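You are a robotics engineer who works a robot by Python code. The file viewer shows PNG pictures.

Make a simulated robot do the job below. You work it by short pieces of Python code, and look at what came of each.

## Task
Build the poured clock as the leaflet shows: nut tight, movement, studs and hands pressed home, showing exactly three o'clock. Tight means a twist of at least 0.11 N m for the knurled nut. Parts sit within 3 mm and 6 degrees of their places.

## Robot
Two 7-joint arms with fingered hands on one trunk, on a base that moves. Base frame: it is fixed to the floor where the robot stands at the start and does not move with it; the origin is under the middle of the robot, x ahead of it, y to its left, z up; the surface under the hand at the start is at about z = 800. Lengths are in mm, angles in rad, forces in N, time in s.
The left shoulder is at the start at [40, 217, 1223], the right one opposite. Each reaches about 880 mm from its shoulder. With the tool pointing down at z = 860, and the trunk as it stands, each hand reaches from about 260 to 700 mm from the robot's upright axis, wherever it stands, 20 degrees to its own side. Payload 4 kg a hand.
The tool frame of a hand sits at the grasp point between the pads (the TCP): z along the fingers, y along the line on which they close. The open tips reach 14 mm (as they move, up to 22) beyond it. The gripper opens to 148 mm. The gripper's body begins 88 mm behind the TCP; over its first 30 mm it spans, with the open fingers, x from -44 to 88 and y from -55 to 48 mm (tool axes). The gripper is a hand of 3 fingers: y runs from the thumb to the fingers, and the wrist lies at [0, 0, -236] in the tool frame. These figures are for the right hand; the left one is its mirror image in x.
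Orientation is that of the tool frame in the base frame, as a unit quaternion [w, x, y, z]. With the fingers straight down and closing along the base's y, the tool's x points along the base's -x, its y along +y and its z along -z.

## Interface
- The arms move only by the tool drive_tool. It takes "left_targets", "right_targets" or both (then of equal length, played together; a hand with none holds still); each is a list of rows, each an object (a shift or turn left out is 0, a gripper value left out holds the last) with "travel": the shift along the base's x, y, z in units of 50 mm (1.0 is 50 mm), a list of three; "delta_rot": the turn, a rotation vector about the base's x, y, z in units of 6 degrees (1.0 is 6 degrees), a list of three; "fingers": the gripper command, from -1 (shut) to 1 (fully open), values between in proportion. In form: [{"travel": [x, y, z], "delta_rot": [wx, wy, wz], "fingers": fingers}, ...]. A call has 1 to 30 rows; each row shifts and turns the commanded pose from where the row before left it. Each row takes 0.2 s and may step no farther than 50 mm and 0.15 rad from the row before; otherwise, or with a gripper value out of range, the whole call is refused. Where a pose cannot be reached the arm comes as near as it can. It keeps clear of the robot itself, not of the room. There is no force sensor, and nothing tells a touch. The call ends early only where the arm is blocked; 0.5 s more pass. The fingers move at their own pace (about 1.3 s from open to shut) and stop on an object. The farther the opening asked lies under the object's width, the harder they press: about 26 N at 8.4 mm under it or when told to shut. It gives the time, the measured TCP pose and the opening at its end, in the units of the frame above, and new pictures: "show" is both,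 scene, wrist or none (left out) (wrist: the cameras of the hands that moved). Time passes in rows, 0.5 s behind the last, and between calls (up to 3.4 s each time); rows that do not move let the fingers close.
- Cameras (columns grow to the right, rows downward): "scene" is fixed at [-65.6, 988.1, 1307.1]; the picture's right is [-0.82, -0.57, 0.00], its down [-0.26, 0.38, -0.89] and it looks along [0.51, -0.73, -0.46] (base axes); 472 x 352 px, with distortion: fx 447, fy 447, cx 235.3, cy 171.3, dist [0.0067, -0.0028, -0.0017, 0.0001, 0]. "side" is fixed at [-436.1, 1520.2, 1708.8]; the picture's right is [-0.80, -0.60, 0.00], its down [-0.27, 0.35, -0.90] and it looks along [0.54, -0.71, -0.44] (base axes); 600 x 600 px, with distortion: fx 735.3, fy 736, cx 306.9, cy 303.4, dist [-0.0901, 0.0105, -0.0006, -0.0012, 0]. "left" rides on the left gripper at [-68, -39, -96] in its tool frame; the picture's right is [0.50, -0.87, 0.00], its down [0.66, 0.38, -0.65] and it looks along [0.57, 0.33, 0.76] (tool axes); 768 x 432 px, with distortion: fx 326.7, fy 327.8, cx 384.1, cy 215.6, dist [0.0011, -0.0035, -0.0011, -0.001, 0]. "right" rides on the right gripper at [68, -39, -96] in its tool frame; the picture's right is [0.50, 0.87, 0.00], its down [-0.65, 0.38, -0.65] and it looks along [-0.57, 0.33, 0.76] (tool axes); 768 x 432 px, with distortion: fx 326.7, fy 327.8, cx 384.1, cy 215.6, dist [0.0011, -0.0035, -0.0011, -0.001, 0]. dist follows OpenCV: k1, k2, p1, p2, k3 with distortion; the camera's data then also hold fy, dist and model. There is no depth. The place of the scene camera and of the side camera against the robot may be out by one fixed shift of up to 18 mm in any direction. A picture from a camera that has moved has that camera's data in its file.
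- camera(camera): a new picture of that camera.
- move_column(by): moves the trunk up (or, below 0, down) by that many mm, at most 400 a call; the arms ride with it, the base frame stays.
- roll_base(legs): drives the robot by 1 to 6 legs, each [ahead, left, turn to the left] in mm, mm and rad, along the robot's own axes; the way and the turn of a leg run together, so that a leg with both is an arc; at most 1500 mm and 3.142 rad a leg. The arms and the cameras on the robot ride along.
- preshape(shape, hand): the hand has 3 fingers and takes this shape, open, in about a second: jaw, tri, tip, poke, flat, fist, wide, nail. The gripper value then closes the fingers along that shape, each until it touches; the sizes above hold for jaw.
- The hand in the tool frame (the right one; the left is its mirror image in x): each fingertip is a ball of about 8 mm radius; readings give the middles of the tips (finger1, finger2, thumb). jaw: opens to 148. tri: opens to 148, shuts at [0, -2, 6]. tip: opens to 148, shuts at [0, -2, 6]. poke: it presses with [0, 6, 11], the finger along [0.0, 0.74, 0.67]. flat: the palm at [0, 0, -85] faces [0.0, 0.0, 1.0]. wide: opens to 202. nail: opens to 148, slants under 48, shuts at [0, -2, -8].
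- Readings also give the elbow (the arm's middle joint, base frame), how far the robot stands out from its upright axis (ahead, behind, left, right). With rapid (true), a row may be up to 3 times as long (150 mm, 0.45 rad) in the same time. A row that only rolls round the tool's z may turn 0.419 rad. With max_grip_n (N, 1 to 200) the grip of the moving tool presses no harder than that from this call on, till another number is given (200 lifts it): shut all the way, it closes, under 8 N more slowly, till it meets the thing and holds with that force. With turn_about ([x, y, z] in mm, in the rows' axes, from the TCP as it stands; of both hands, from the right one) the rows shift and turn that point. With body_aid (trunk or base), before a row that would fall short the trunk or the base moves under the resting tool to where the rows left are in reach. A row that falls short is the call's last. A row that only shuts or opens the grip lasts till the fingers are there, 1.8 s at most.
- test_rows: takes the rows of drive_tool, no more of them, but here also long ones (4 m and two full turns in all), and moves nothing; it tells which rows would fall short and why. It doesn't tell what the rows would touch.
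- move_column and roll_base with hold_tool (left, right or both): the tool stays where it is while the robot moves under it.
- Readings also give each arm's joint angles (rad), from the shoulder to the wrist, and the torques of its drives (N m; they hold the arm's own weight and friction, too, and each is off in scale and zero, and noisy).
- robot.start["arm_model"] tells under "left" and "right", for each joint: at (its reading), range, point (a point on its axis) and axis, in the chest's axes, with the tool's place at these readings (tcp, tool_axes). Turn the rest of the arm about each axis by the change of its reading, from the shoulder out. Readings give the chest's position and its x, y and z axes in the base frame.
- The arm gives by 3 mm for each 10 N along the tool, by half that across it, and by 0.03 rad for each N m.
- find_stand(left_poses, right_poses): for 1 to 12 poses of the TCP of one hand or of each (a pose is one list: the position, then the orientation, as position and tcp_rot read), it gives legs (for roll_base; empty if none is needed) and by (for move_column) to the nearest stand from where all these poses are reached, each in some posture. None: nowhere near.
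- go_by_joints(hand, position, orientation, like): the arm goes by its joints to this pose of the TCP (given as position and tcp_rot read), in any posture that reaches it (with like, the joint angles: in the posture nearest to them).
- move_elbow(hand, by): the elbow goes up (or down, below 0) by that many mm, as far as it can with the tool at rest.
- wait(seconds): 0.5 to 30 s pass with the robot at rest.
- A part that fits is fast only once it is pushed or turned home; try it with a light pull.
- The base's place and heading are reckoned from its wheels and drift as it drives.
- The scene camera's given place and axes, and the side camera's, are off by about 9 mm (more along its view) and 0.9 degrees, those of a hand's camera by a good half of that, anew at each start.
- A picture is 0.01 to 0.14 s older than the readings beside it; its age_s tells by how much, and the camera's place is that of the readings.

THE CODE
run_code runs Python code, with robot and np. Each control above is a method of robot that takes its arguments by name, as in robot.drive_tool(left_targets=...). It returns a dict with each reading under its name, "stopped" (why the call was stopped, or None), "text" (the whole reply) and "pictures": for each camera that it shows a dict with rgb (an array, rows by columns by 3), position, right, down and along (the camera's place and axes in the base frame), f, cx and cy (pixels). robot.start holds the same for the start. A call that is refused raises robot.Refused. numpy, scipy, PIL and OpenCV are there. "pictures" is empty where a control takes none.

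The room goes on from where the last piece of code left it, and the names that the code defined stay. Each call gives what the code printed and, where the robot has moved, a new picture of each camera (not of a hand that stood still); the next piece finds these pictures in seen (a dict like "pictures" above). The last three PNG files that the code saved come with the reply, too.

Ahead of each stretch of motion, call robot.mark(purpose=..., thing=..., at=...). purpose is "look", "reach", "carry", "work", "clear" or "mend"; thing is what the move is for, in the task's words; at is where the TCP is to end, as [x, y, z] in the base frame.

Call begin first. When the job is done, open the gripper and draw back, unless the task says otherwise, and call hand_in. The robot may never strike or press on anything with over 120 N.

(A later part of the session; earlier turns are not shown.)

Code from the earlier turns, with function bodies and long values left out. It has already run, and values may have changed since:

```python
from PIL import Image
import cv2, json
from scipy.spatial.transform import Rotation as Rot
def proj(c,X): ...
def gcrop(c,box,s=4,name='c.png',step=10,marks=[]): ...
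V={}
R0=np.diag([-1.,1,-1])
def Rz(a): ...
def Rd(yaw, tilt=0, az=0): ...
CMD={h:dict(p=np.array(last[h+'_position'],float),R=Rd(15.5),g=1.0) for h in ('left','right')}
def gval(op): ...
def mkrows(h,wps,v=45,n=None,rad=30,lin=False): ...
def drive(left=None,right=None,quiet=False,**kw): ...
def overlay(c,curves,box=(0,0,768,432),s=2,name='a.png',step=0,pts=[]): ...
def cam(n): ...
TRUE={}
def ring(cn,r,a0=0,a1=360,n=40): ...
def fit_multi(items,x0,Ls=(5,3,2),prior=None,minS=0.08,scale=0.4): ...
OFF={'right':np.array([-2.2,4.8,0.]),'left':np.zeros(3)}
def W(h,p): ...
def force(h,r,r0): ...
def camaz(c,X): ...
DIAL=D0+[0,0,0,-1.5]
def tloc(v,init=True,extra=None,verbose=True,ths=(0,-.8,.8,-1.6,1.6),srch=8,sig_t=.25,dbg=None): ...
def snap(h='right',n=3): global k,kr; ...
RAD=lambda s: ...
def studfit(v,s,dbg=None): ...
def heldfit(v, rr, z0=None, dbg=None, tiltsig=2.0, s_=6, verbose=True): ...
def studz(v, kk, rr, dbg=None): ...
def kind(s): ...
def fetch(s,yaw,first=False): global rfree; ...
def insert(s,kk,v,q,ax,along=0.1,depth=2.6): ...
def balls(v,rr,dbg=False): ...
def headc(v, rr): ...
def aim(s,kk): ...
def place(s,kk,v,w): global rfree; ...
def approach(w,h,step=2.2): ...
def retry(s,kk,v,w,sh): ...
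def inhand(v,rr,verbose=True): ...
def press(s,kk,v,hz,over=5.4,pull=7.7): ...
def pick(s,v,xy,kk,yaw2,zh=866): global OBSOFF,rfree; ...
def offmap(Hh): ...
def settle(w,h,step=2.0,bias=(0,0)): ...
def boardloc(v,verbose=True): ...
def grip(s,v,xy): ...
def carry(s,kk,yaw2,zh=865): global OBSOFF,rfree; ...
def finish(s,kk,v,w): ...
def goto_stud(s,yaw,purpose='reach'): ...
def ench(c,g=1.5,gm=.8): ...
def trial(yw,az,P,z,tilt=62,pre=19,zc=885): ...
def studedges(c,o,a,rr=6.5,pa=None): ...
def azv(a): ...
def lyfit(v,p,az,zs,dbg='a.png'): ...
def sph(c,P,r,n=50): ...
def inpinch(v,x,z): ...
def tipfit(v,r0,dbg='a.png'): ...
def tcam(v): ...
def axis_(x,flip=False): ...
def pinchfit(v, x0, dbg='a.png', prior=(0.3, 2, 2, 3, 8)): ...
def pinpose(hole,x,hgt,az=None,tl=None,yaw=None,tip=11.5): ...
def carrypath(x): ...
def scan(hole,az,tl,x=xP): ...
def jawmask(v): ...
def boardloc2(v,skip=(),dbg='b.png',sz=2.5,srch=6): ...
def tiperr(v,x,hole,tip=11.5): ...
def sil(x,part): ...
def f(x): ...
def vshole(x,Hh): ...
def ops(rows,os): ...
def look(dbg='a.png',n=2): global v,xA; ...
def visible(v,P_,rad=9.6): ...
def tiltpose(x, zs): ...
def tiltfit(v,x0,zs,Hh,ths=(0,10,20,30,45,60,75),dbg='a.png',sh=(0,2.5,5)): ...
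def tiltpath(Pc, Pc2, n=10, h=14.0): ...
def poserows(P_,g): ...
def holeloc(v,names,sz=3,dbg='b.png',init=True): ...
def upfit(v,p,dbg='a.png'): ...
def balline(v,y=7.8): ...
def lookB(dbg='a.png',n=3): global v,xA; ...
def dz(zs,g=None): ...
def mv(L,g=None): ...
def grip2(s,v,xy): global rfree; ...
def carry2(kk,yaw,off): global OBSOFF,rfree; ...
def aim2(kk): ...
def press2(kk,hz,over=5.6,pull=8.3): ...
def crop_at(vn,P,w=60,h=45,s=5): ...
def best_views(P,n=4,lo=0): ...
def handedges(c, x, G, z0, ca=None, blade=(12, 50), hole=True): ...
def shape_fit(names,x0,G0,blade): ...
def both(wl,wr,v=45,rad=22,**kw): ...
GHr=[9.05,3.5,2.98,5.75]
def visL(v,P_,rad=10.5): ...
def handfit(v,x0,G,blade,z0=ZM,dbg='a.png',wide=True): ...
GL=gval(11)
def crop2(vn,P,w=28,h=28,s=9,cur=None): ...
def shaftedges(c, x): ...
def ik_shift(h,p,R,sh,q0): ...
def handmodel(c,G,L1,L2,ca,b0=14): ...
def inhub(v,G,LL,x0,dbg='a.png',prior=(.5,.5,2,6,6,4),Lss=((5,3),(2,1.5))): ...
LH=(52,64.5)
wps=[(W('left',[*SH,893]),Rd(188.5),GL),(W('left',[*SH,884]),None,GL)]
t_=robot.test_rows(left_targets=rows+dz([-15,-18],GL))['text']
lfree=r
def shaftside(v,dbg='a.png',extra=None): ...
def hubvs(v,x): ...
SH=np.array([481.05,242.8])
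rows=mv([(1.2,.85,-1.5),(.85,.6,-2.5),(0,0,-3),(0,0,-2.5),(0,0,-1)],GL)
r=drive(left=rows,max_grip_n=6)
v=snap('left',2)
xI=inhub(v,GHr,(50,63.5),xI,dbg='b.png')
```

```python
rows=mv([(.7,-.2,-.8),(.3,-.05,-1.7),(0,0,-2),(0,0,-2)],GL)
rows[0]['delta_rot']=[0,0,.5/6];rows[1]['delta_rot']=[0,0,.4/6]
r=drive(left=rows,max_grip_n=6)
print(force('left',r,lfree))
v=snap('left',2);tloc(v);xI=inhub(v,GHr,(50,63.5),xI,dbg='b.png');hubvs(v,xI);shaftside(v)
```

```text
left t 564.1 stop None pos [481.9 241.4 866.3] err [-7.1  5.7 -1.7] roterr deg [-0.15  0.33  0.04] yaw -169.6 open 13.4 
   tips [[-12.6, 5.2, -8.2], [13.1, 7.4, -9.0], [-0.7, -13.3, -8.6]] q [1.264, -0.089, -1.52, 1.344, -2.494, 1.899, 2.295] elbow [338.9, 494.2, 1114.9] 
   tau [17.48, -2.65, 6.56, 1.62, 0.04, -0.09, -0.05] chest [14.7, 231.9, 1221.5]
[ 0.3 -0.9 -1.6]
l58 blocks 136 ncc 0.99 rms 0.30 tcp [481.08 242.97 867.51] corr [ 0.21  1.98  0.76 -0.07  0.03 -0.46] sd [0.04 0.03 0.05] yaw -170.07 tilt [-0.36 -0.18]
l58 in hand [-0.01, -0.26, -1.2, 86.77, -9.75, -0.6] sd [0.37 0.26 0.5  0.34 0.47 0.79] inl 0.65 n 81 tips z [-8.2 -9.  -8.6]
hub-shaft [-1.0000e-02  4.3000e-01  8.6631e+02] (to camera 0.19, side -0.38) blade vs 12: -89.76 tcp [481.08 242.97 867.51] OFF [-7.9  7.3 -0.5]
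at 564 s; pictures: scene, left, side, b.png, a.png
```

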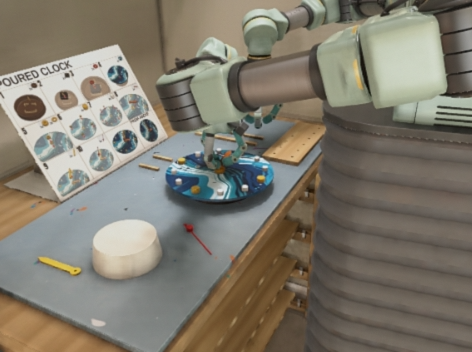

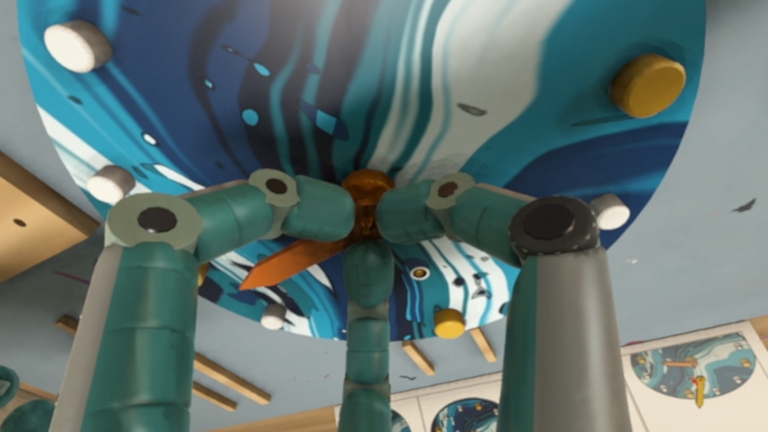

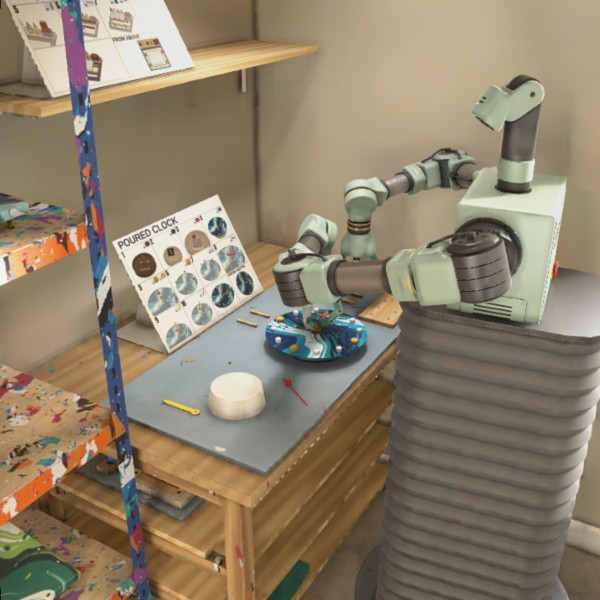

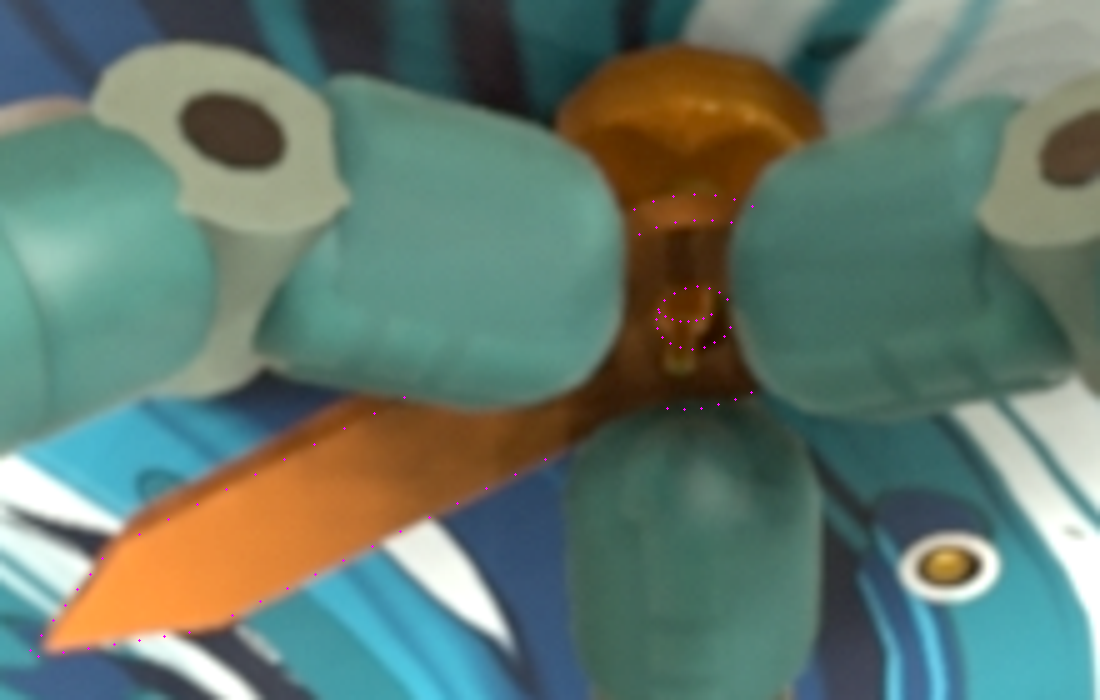

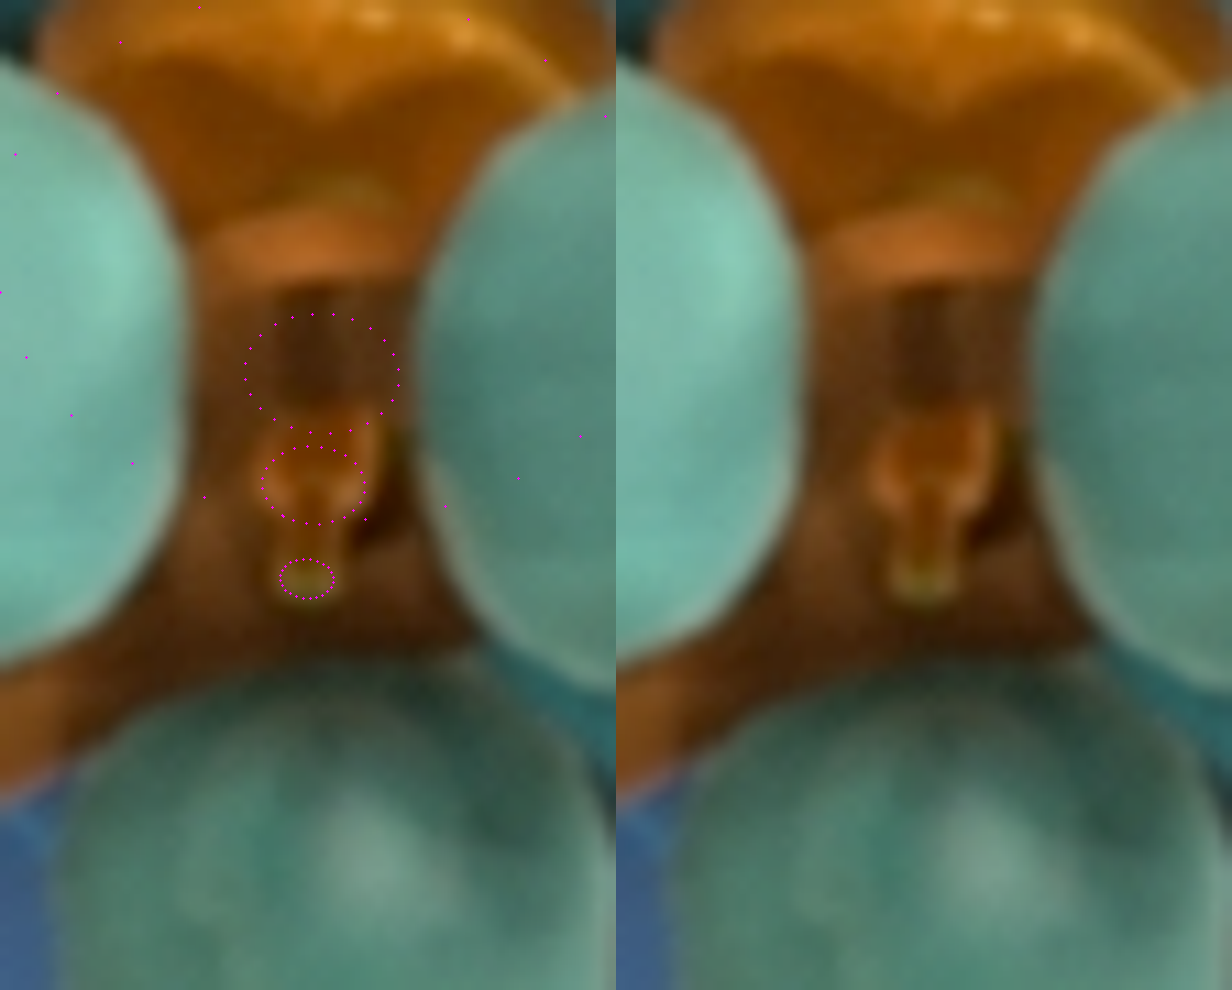

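```python
rows=mv([(-.05,-.3,-1.2),(0,-.05,-1.5),(0,0,-1.5),(0,0,-1.3)],GL)
r=drive(left=rows,max_grip_n=6)
print(force('left',r,lfree))
v=snap('left',2);tloc(v);xI=inhub(v,GHr,(50,63.5),xI,dbg='b.png');hubvs(v,xI);shaftside(v)
```

```text
left t 565.4 stop None pos [480.1 240.3 861.6] err [-8.8  5.  -0.9] roterr deg [-0.15  0.33 -0.07] yaw -169.7 open 13.3 
   tips [[-11.4, 4.8, -10.4], [13.3, 6.2, -9.2], [0.4, -11.6, -11.0]] q [1.255, -0.093, -1.524, 1.337, -2.498, 1.892, 2.297] elbow [335.1, 495.3, 1112.2] 
   tau [16.87, -1.22, 5.66, 1.32, -0.04, 0.2, -0.05] chest [14.7, 231.5, 1221.5]
[-0.2  1.1 -3.1]
l59 blocks 141 ncc 0.99 rms 0.31 tcp [480.76 241.65 862.62] corr [ 0.79  1.01  0.46  0.03  0.05 -0.47] sd [0.04 0.03 0.05] yaw -170.11 tilt [-0.36 -0.14]
l59 in hand [-1.29, -0.53, -1.16, 84.15, -5.45, 1.76] sd [0.79 0.59 1.09 0.56 0.8  0.9 ] inl 0.63 n 73 tips z [-10.4  -9.2 -11. ]
hub-shaft [ 8.8000e-01 -4.1000e-01  8.6145e+02] (to camera -0.97, side 0.01) blade vs 12: -92.42 tcp [480.76 241.65 862.62] OFF [-8.2  6.3  0.1]
at 565 s; pictures: scene, left, side, b.png, a.png
```

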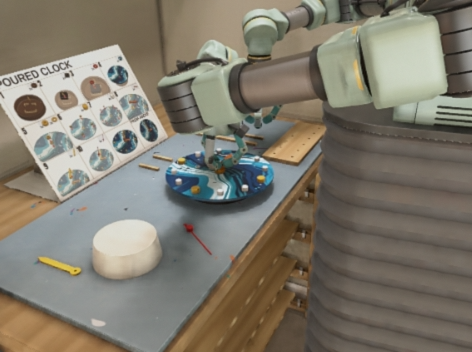

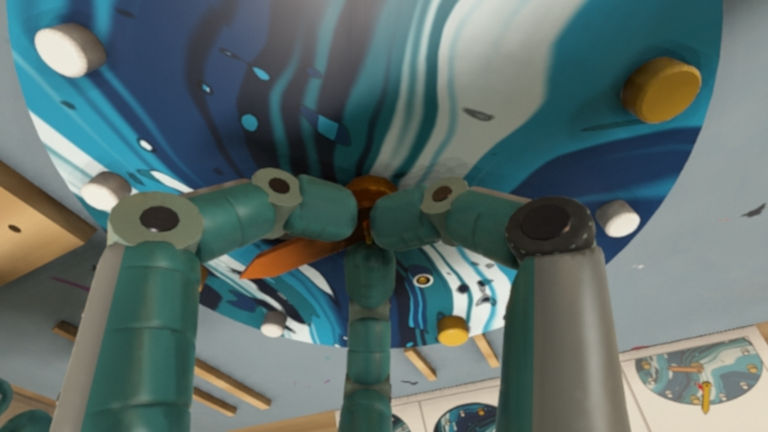

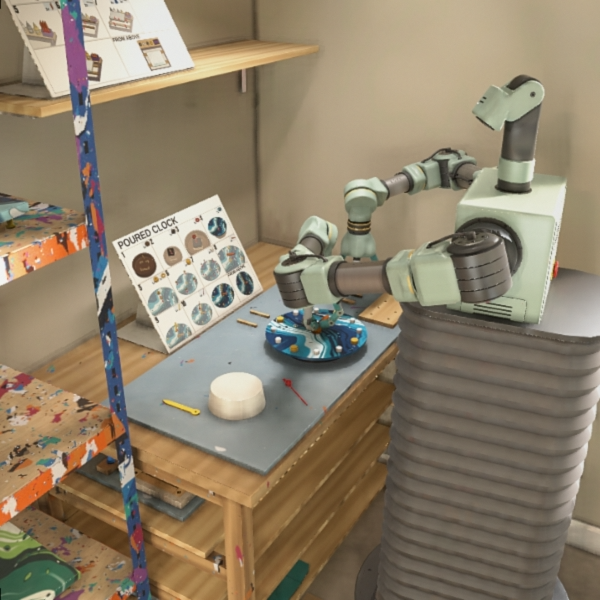

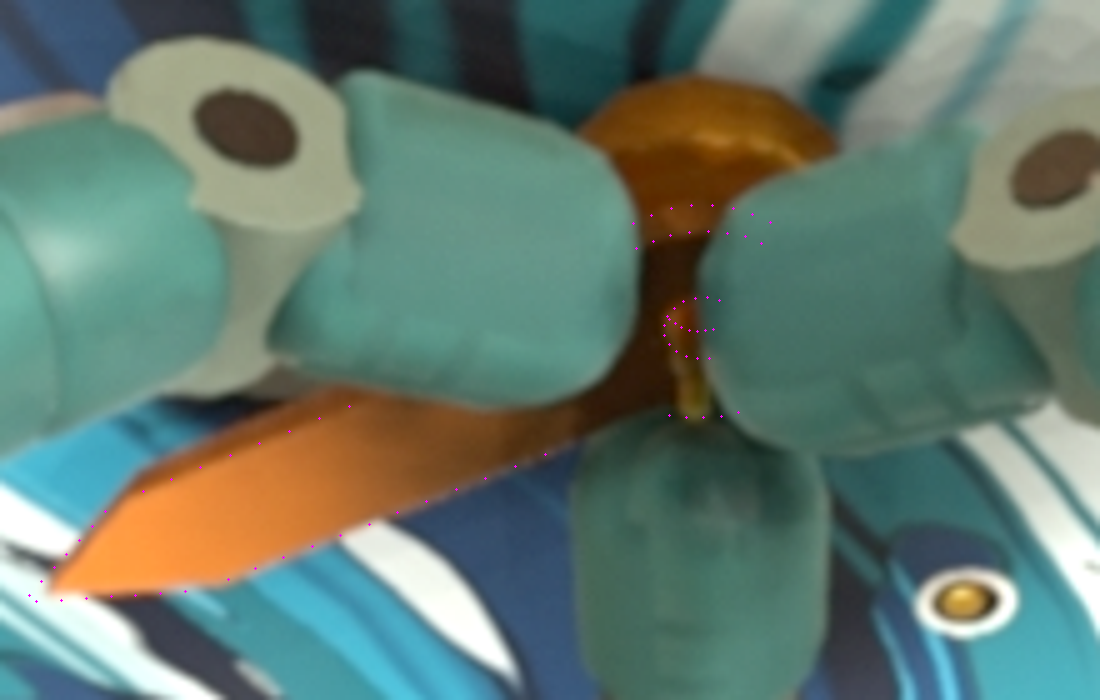

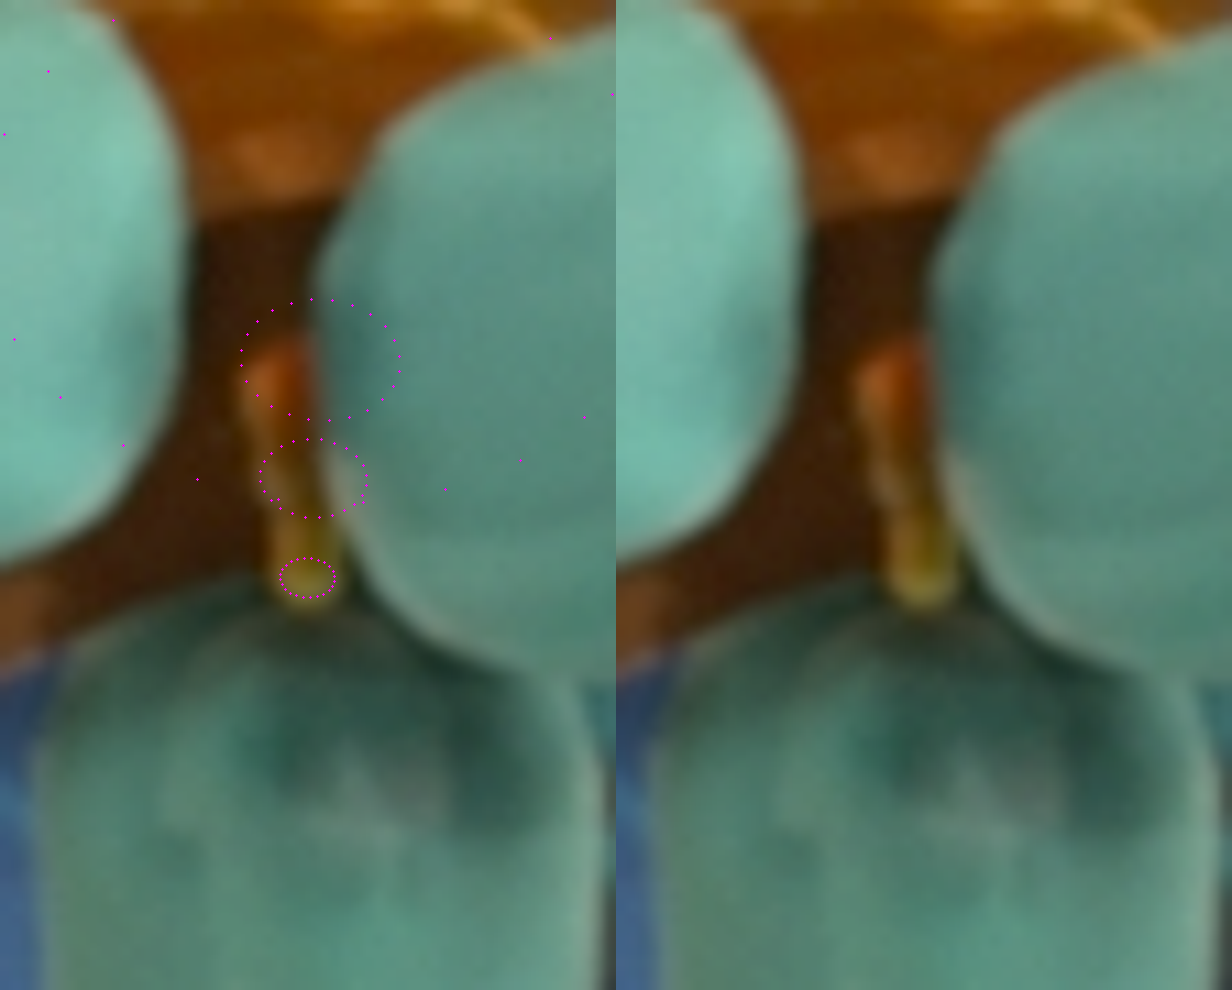

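```python
vr=snap('right',4);tloc(vr)
c=cam(vr);Image.fromarray(c['rgb']).resize((1536,864),Image.BICUBIC).save('c.png')
u=proj(c,np.r_[SH,862])[0];print(u, c['position'])
gcrop(ench(c,1.5),(int(u[0])-70,max(0,int(u[1])-40),int(u[0])+70,int(u[1])+50),9,'b.png',0)
def onshaft(vs,G,LL,x0,dbg='a.png',prior=(2,4,4,4,.3,.3),Lss=((5,3),(2,1.5)),b0=14):
    # x: underside z, az, pitch, roll, dx, dy
    x=np.array(x0,float);ms=[]
    for v in vs:
        c=cam(v);ca=(camaz(c,np.r_[SH,x[0]]),x0[1]);P0,T0=handmodel(c,G,LL[0],LL[1],ca,b0)
        def m0(x,P0=P0,T0=T0):
            M_=Rot.from_rotvec(np.radians(x[2])*azv(x[1]+90)+np.radians(x[3])*azv(x[1])).as_matrix()@Rz(x[1]-x0[1]);return P0@M_.T+np.r_[SH+x[4:6],x[0]],T0@M_.T
        ms.append((v,c,m0))
    for Ls in Lss:
        it=[]
        for v,c,m0 in ms:
            ok=visL(v,m0(x)[0],9.3) if v[0]=='l' else np.ones(len(m0(x)[0]),bool)
            it.append((c,lambda x,m0=m0,ok=ok:tuple(q[ok] for q in m0(x))))
        x,i=fit_multi(it,np.r_[x[:4],.3*x[4:]],Ls=Ls,prior=list(prior),minS=.04)
    print(vs,'z %.2f  vs12 %.2f pitch %.1f roll %.1f dxy'%(x[0],(x[1]-DIAL[3]+180)%360-180,x[2],x[3]),x[4:].round(2),'sd',i['sd'].round(2),'inl %.2f n %d'%(i['inl'],i['n']))
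    if dbg:
        ims=[]
        for (v,c,m0),cu in zip(ms,i['cur']):
            q=cu[0];lo=np.maximum(q.min(0)-12,0).astype(int);hi=np.minimum(q.max(0)+12,[767,431]).astype(int);s_=min(1100/(hi[0]-lo[0]),560/(hi[1]-lo[1]))
            im=overlay(ench(c,1.4),[q],(*lo,*hi),s_,None);ims.append(cv2.copyMakeBorder(im,0,2,0,1102-im.shape[1],0))
        Image.fromarray(np.vstack(ims)).save(dbg)
    return x
for z0 in (859.5,861.5):
    xS=onshaft(['l59'],GHr,(50,63.5),[z0,DIAL[3]-91,-3,0,0,0])
```

```text
r202 blocks 81 ncc 0.95 rms 0.23 tcp [499.    41.05 898.66] corr [-1.39 -0.68  0.8  -0.02  0.02 -0.39] sd [0.33 0.66 0.79] yaw 89.38 tilt [-0.12  0.08]
[284.26790692 345.26251772] [ 539.54610756  -33.93141064 1001.23585047]
['l59'] z 862.46  vs12 -91.94 pitch -4.9 roll -0.1 dxy [-0.   -0.06] sd [0.35 0.33 0.43 0.74 0.27 0.17] inl 0.61 n 70
['l59'] z 862.37  vs12 -91.82 pitch -4.8 roll -0.2 dxy [ 0.05 -0.2 ] sd [0.36 0.33 0.41 0.78 0.28 0.19] inl 0.64 n 72
at 565 s; pictures: c.png, b.png, a.png
```

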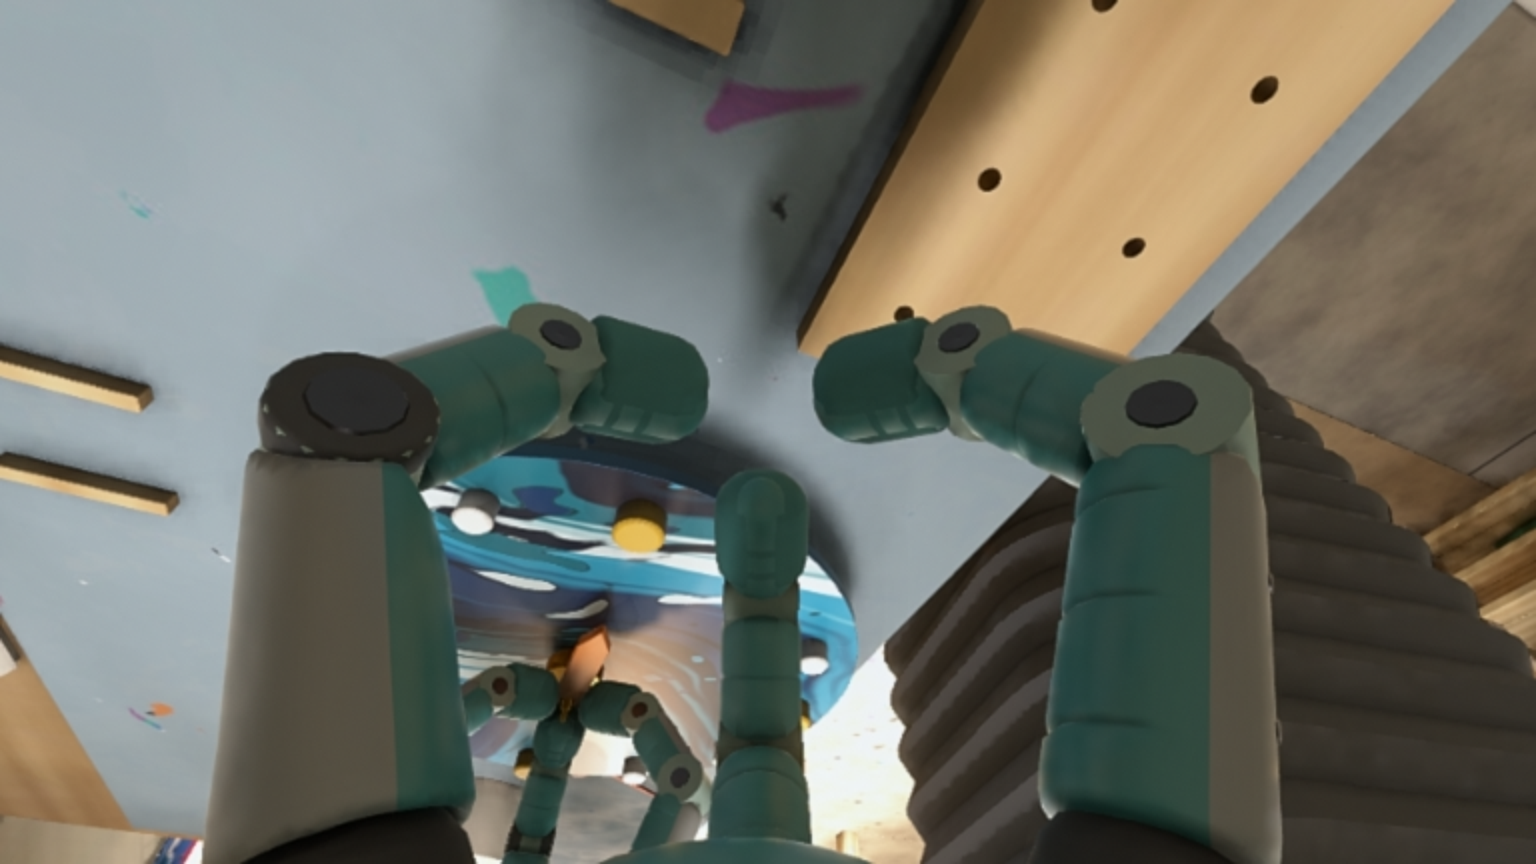

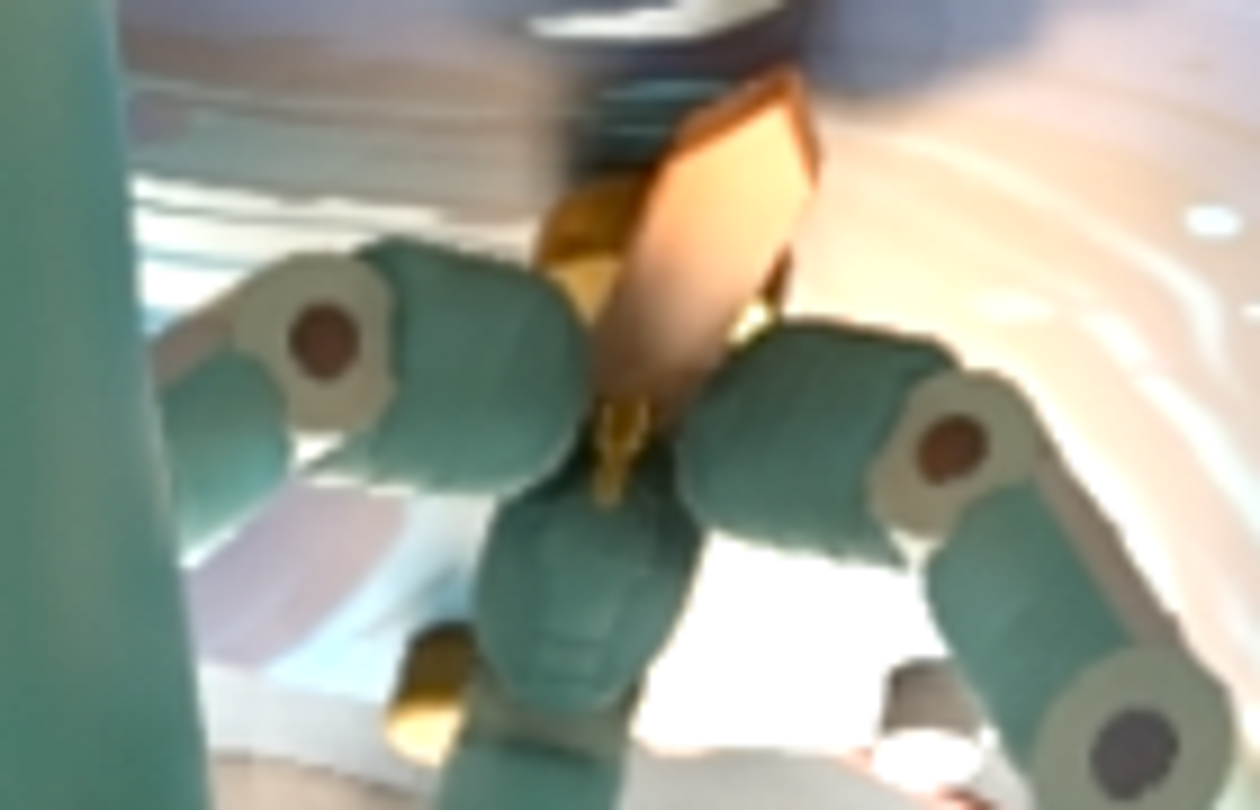

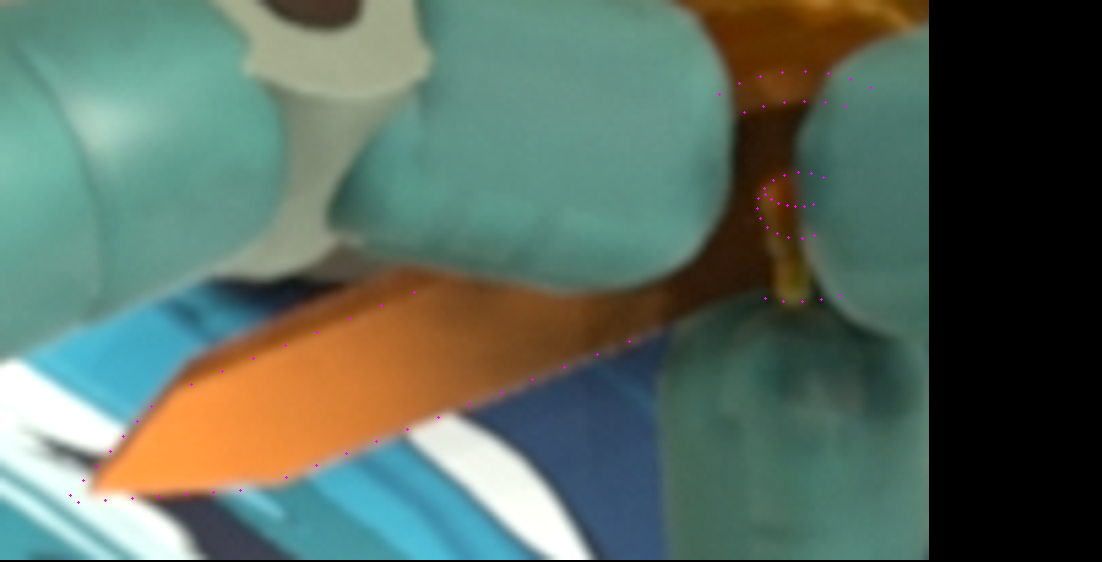

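```python
xS=onshaft(['l59','r202'],GHr,(50,62.5),[862.3,DIAL[3]-91,-4,0,0,0])
xS=onshaft(['l59','r202'],GHr,(50,62.5),xS,Lss=((2,1.5),(1.5,)))
print([ (j,np.round(t,1).tolist()) for j,t in enumerate(V['l59']['tips'])])
print(CMD['left']['p'])
```

```text
['l59', 'r202'] z 863.55  vs12 -89.75 pitch -1.7 roll 4.1 dxy [-0.2  -0.04] sd [0.13 0.16 0.18 0.77 0.13 0.15] inl 0.43 n 164
['l59', 'r202'] z 863.73  vs12 -89.57 pitch -1.5 roll 4.5 dxy [-0.33 -0.01] sd [0.12 0.16 0.17 0.68 0.12 0.1 ] inl 0.48 n 166
[(0, [-11.4, 4.8, -10.4]), (1, [13.3, 6.2, -9.2]), (2, [0.4, -11.6, -11.0])]
[488.95 235.35 862.5 ]
at 565 s; pictures: a.png
```

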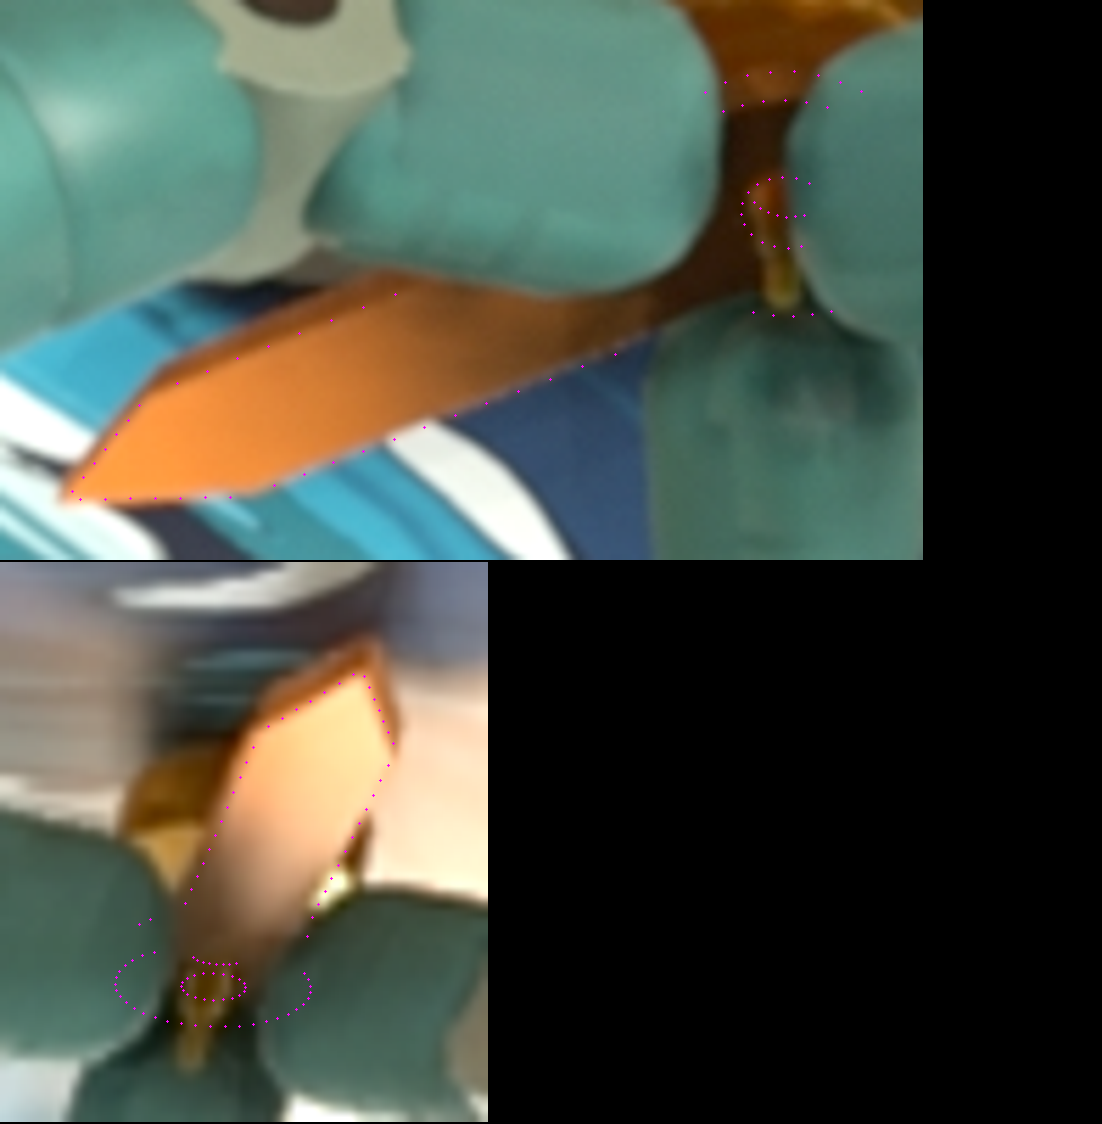

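```python
robot.mark(purpose='work',thing='hour hand',at=[481.0,241.0,857.5])
GP=gval(7.5)
rows=mv([(.1,.5,.5),(.1,.4,0),(0,0,-1.5),(0,0,-1.5),(0,0,-1.5),(0,0,-1)],GP)
r=drive(left=rows,max_grip_n=6)
print(force('left',r,lfree))
v=snap('left',2);tloc(v);vr=snap('right',3);tloc(vr)
xS=onshaft([v,vr],GHr,(50,62.5),[861,DIAL[3]-90,0,0,0,0]);shaftside(v,'b.png')
```

```text
left t 567.0 stop None pos [482.2 240.7 861. ] err [-7.   4.5  3.5] roterr deg [-0.26  0.32 -0.07] yaw -169.7 open 13.7 
   tips [[-11.8, 5.8, -8.2], [13.3, 6.3, -8.7], [0.0, -11.4, -11.0]] q [1.248, -0.091, -1.525, 1.335, -2.499, 1.885, 2.295] elbow [332.0, 497.1, 1112.1] 
   tau [15.44, -0.01, 4.3, 0.31, -0.24, 0.35, -0.08] chest [14.8, 230.8, 1222.7]
[ 0.   2.8 -7.2]
l60 blocks 141 ncc 0.99 rms 0.32 tcp [480.81 241.8  859.66] corr [-0.15  1.04 -0.16  0.    0.   -0.44] sd [0.04 0.03 0.05] yaw -170.16 tilt [-0.29 -0.18]
r203 blocks 73 ncc 0.96 rms 0.24 tcp [498.88  40.79 898.84] corr [-1.23 -0.95  0.78 -0.03 -0.01 -0.37] sd [0.34 0.69 0.83] yaw 89.39 tilt [-0.08  0.08]
['l60', 'r203'] z 862.08  vs12 -88.85 pitch 2.0 roll 6.0 dxy [-0.73  0.19] sd [0.1  0.17 0.17 0.74 0.11 0.09] inl 0.56 n 169
at 567 s; pictures: scene, side, a.png, b.png
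```

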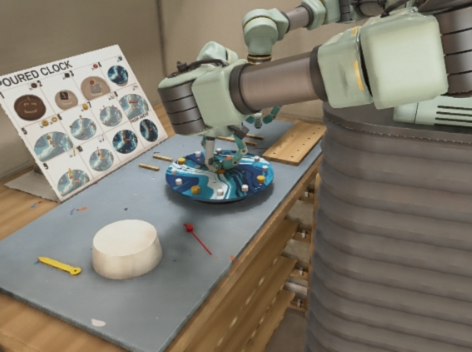

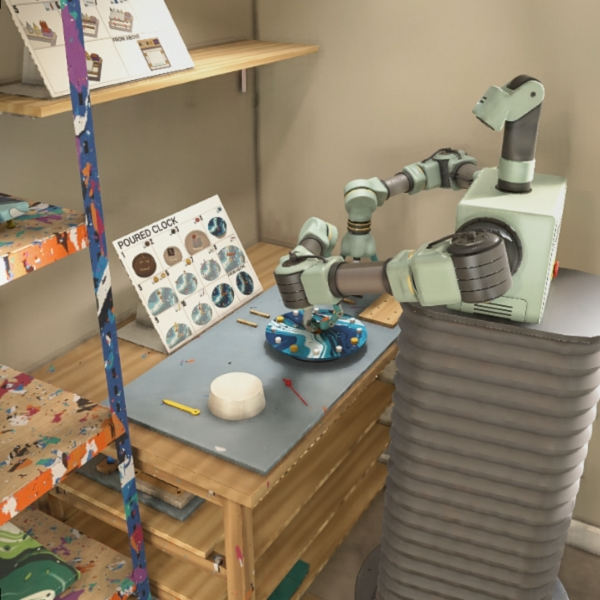

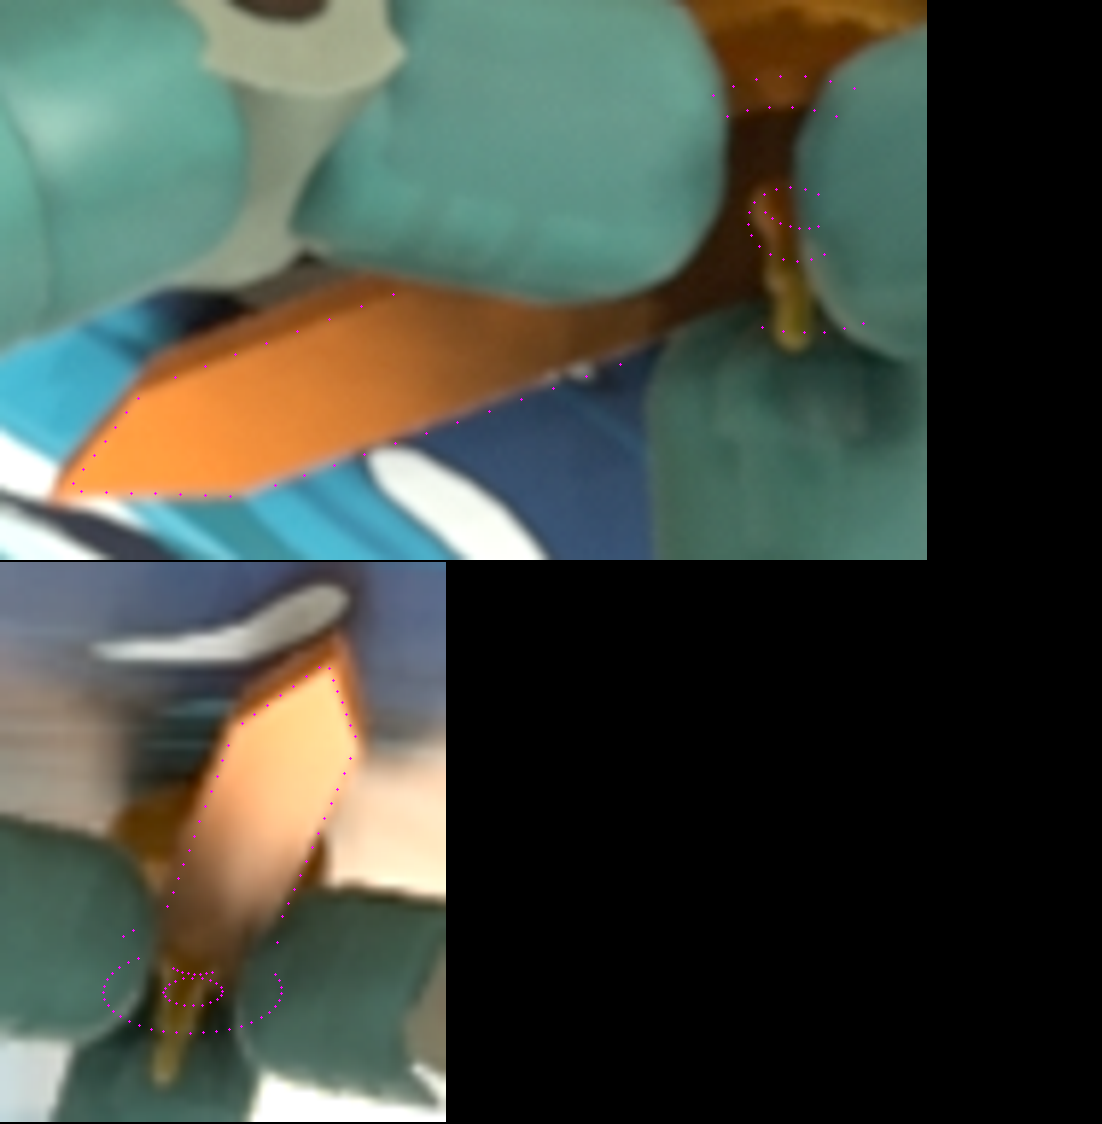

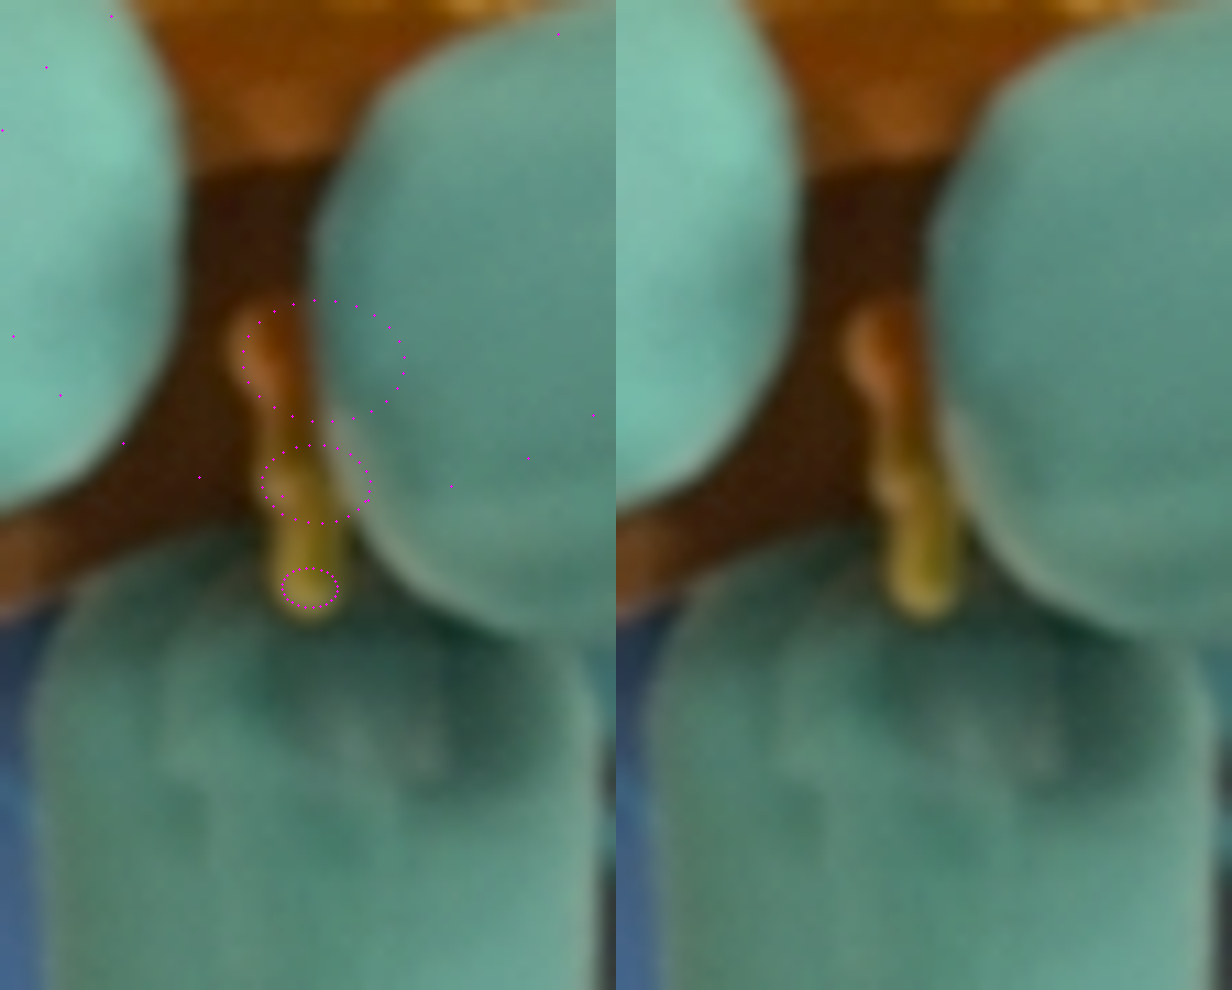

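```python
r=drive(left=dz([-1,-1],GP),max_grip_n=6)
print(force('left',r,lfree))
v=snap('left',2);tloc(v);vr=snap('right',3);tloc(vr)
xS=onshaft([v],GHr,(50,63.5),[860.3,DIAL[3]-90,0,0,0,0]);shaftside(v,'b.png')
```

```text
left t 567.5 stop None pos [482.2 240.7 860.9] err [-7.   4.5  5.4] roterr deg [-0.15  0.33 -0.07] yaw -169.7 open 13.8 
   tips [[-13.2, 6.2, -9.4], [13.3, 6.3, -8.7], [0.3, -10.9, -12.4]] q [1.248, -0.093, -1.525, 1.332, -2.499, 1.883, 2.295] elbow [332.0, 497.1, 1112.1] 
   tau [14.68, -0.02, 3.87, 0.1, -0.32, 0.15, -0.07] chest [14.5, 231.0, 1222.7]
[ 0.7  2.1 -9.5]
l61 blocks 142 ncc 0.99 rms 0.32 tcp [480.85 241.76 859.5 ] corr [-0.13  1.03 -0.17 -0.05 -0.01 -0.43] sd [0.04 0.03 0.05] yaw -170.14 tilt [-0.27 -0.17]
r204 blocks 70 ncc 0.95 rms 0.23 tcp [498.83  41.05 898.75] corr [-1.28 -0.77  0.7  -0.02 -0.01 -0.36] sd [0.34 0.7  0.83] yaw 89.40 tilt [-0.08  0.08]
['l61'] z 860.84  vs12 -91.02 pitch -0.1 roll 4.4 dxy [-0.    0.01] sd [0.35 0.27 0.37 0.78 0.27 0.18] inl 0.59 n 71
at 568 s; pictures: scene, side, a.png, b.png
```

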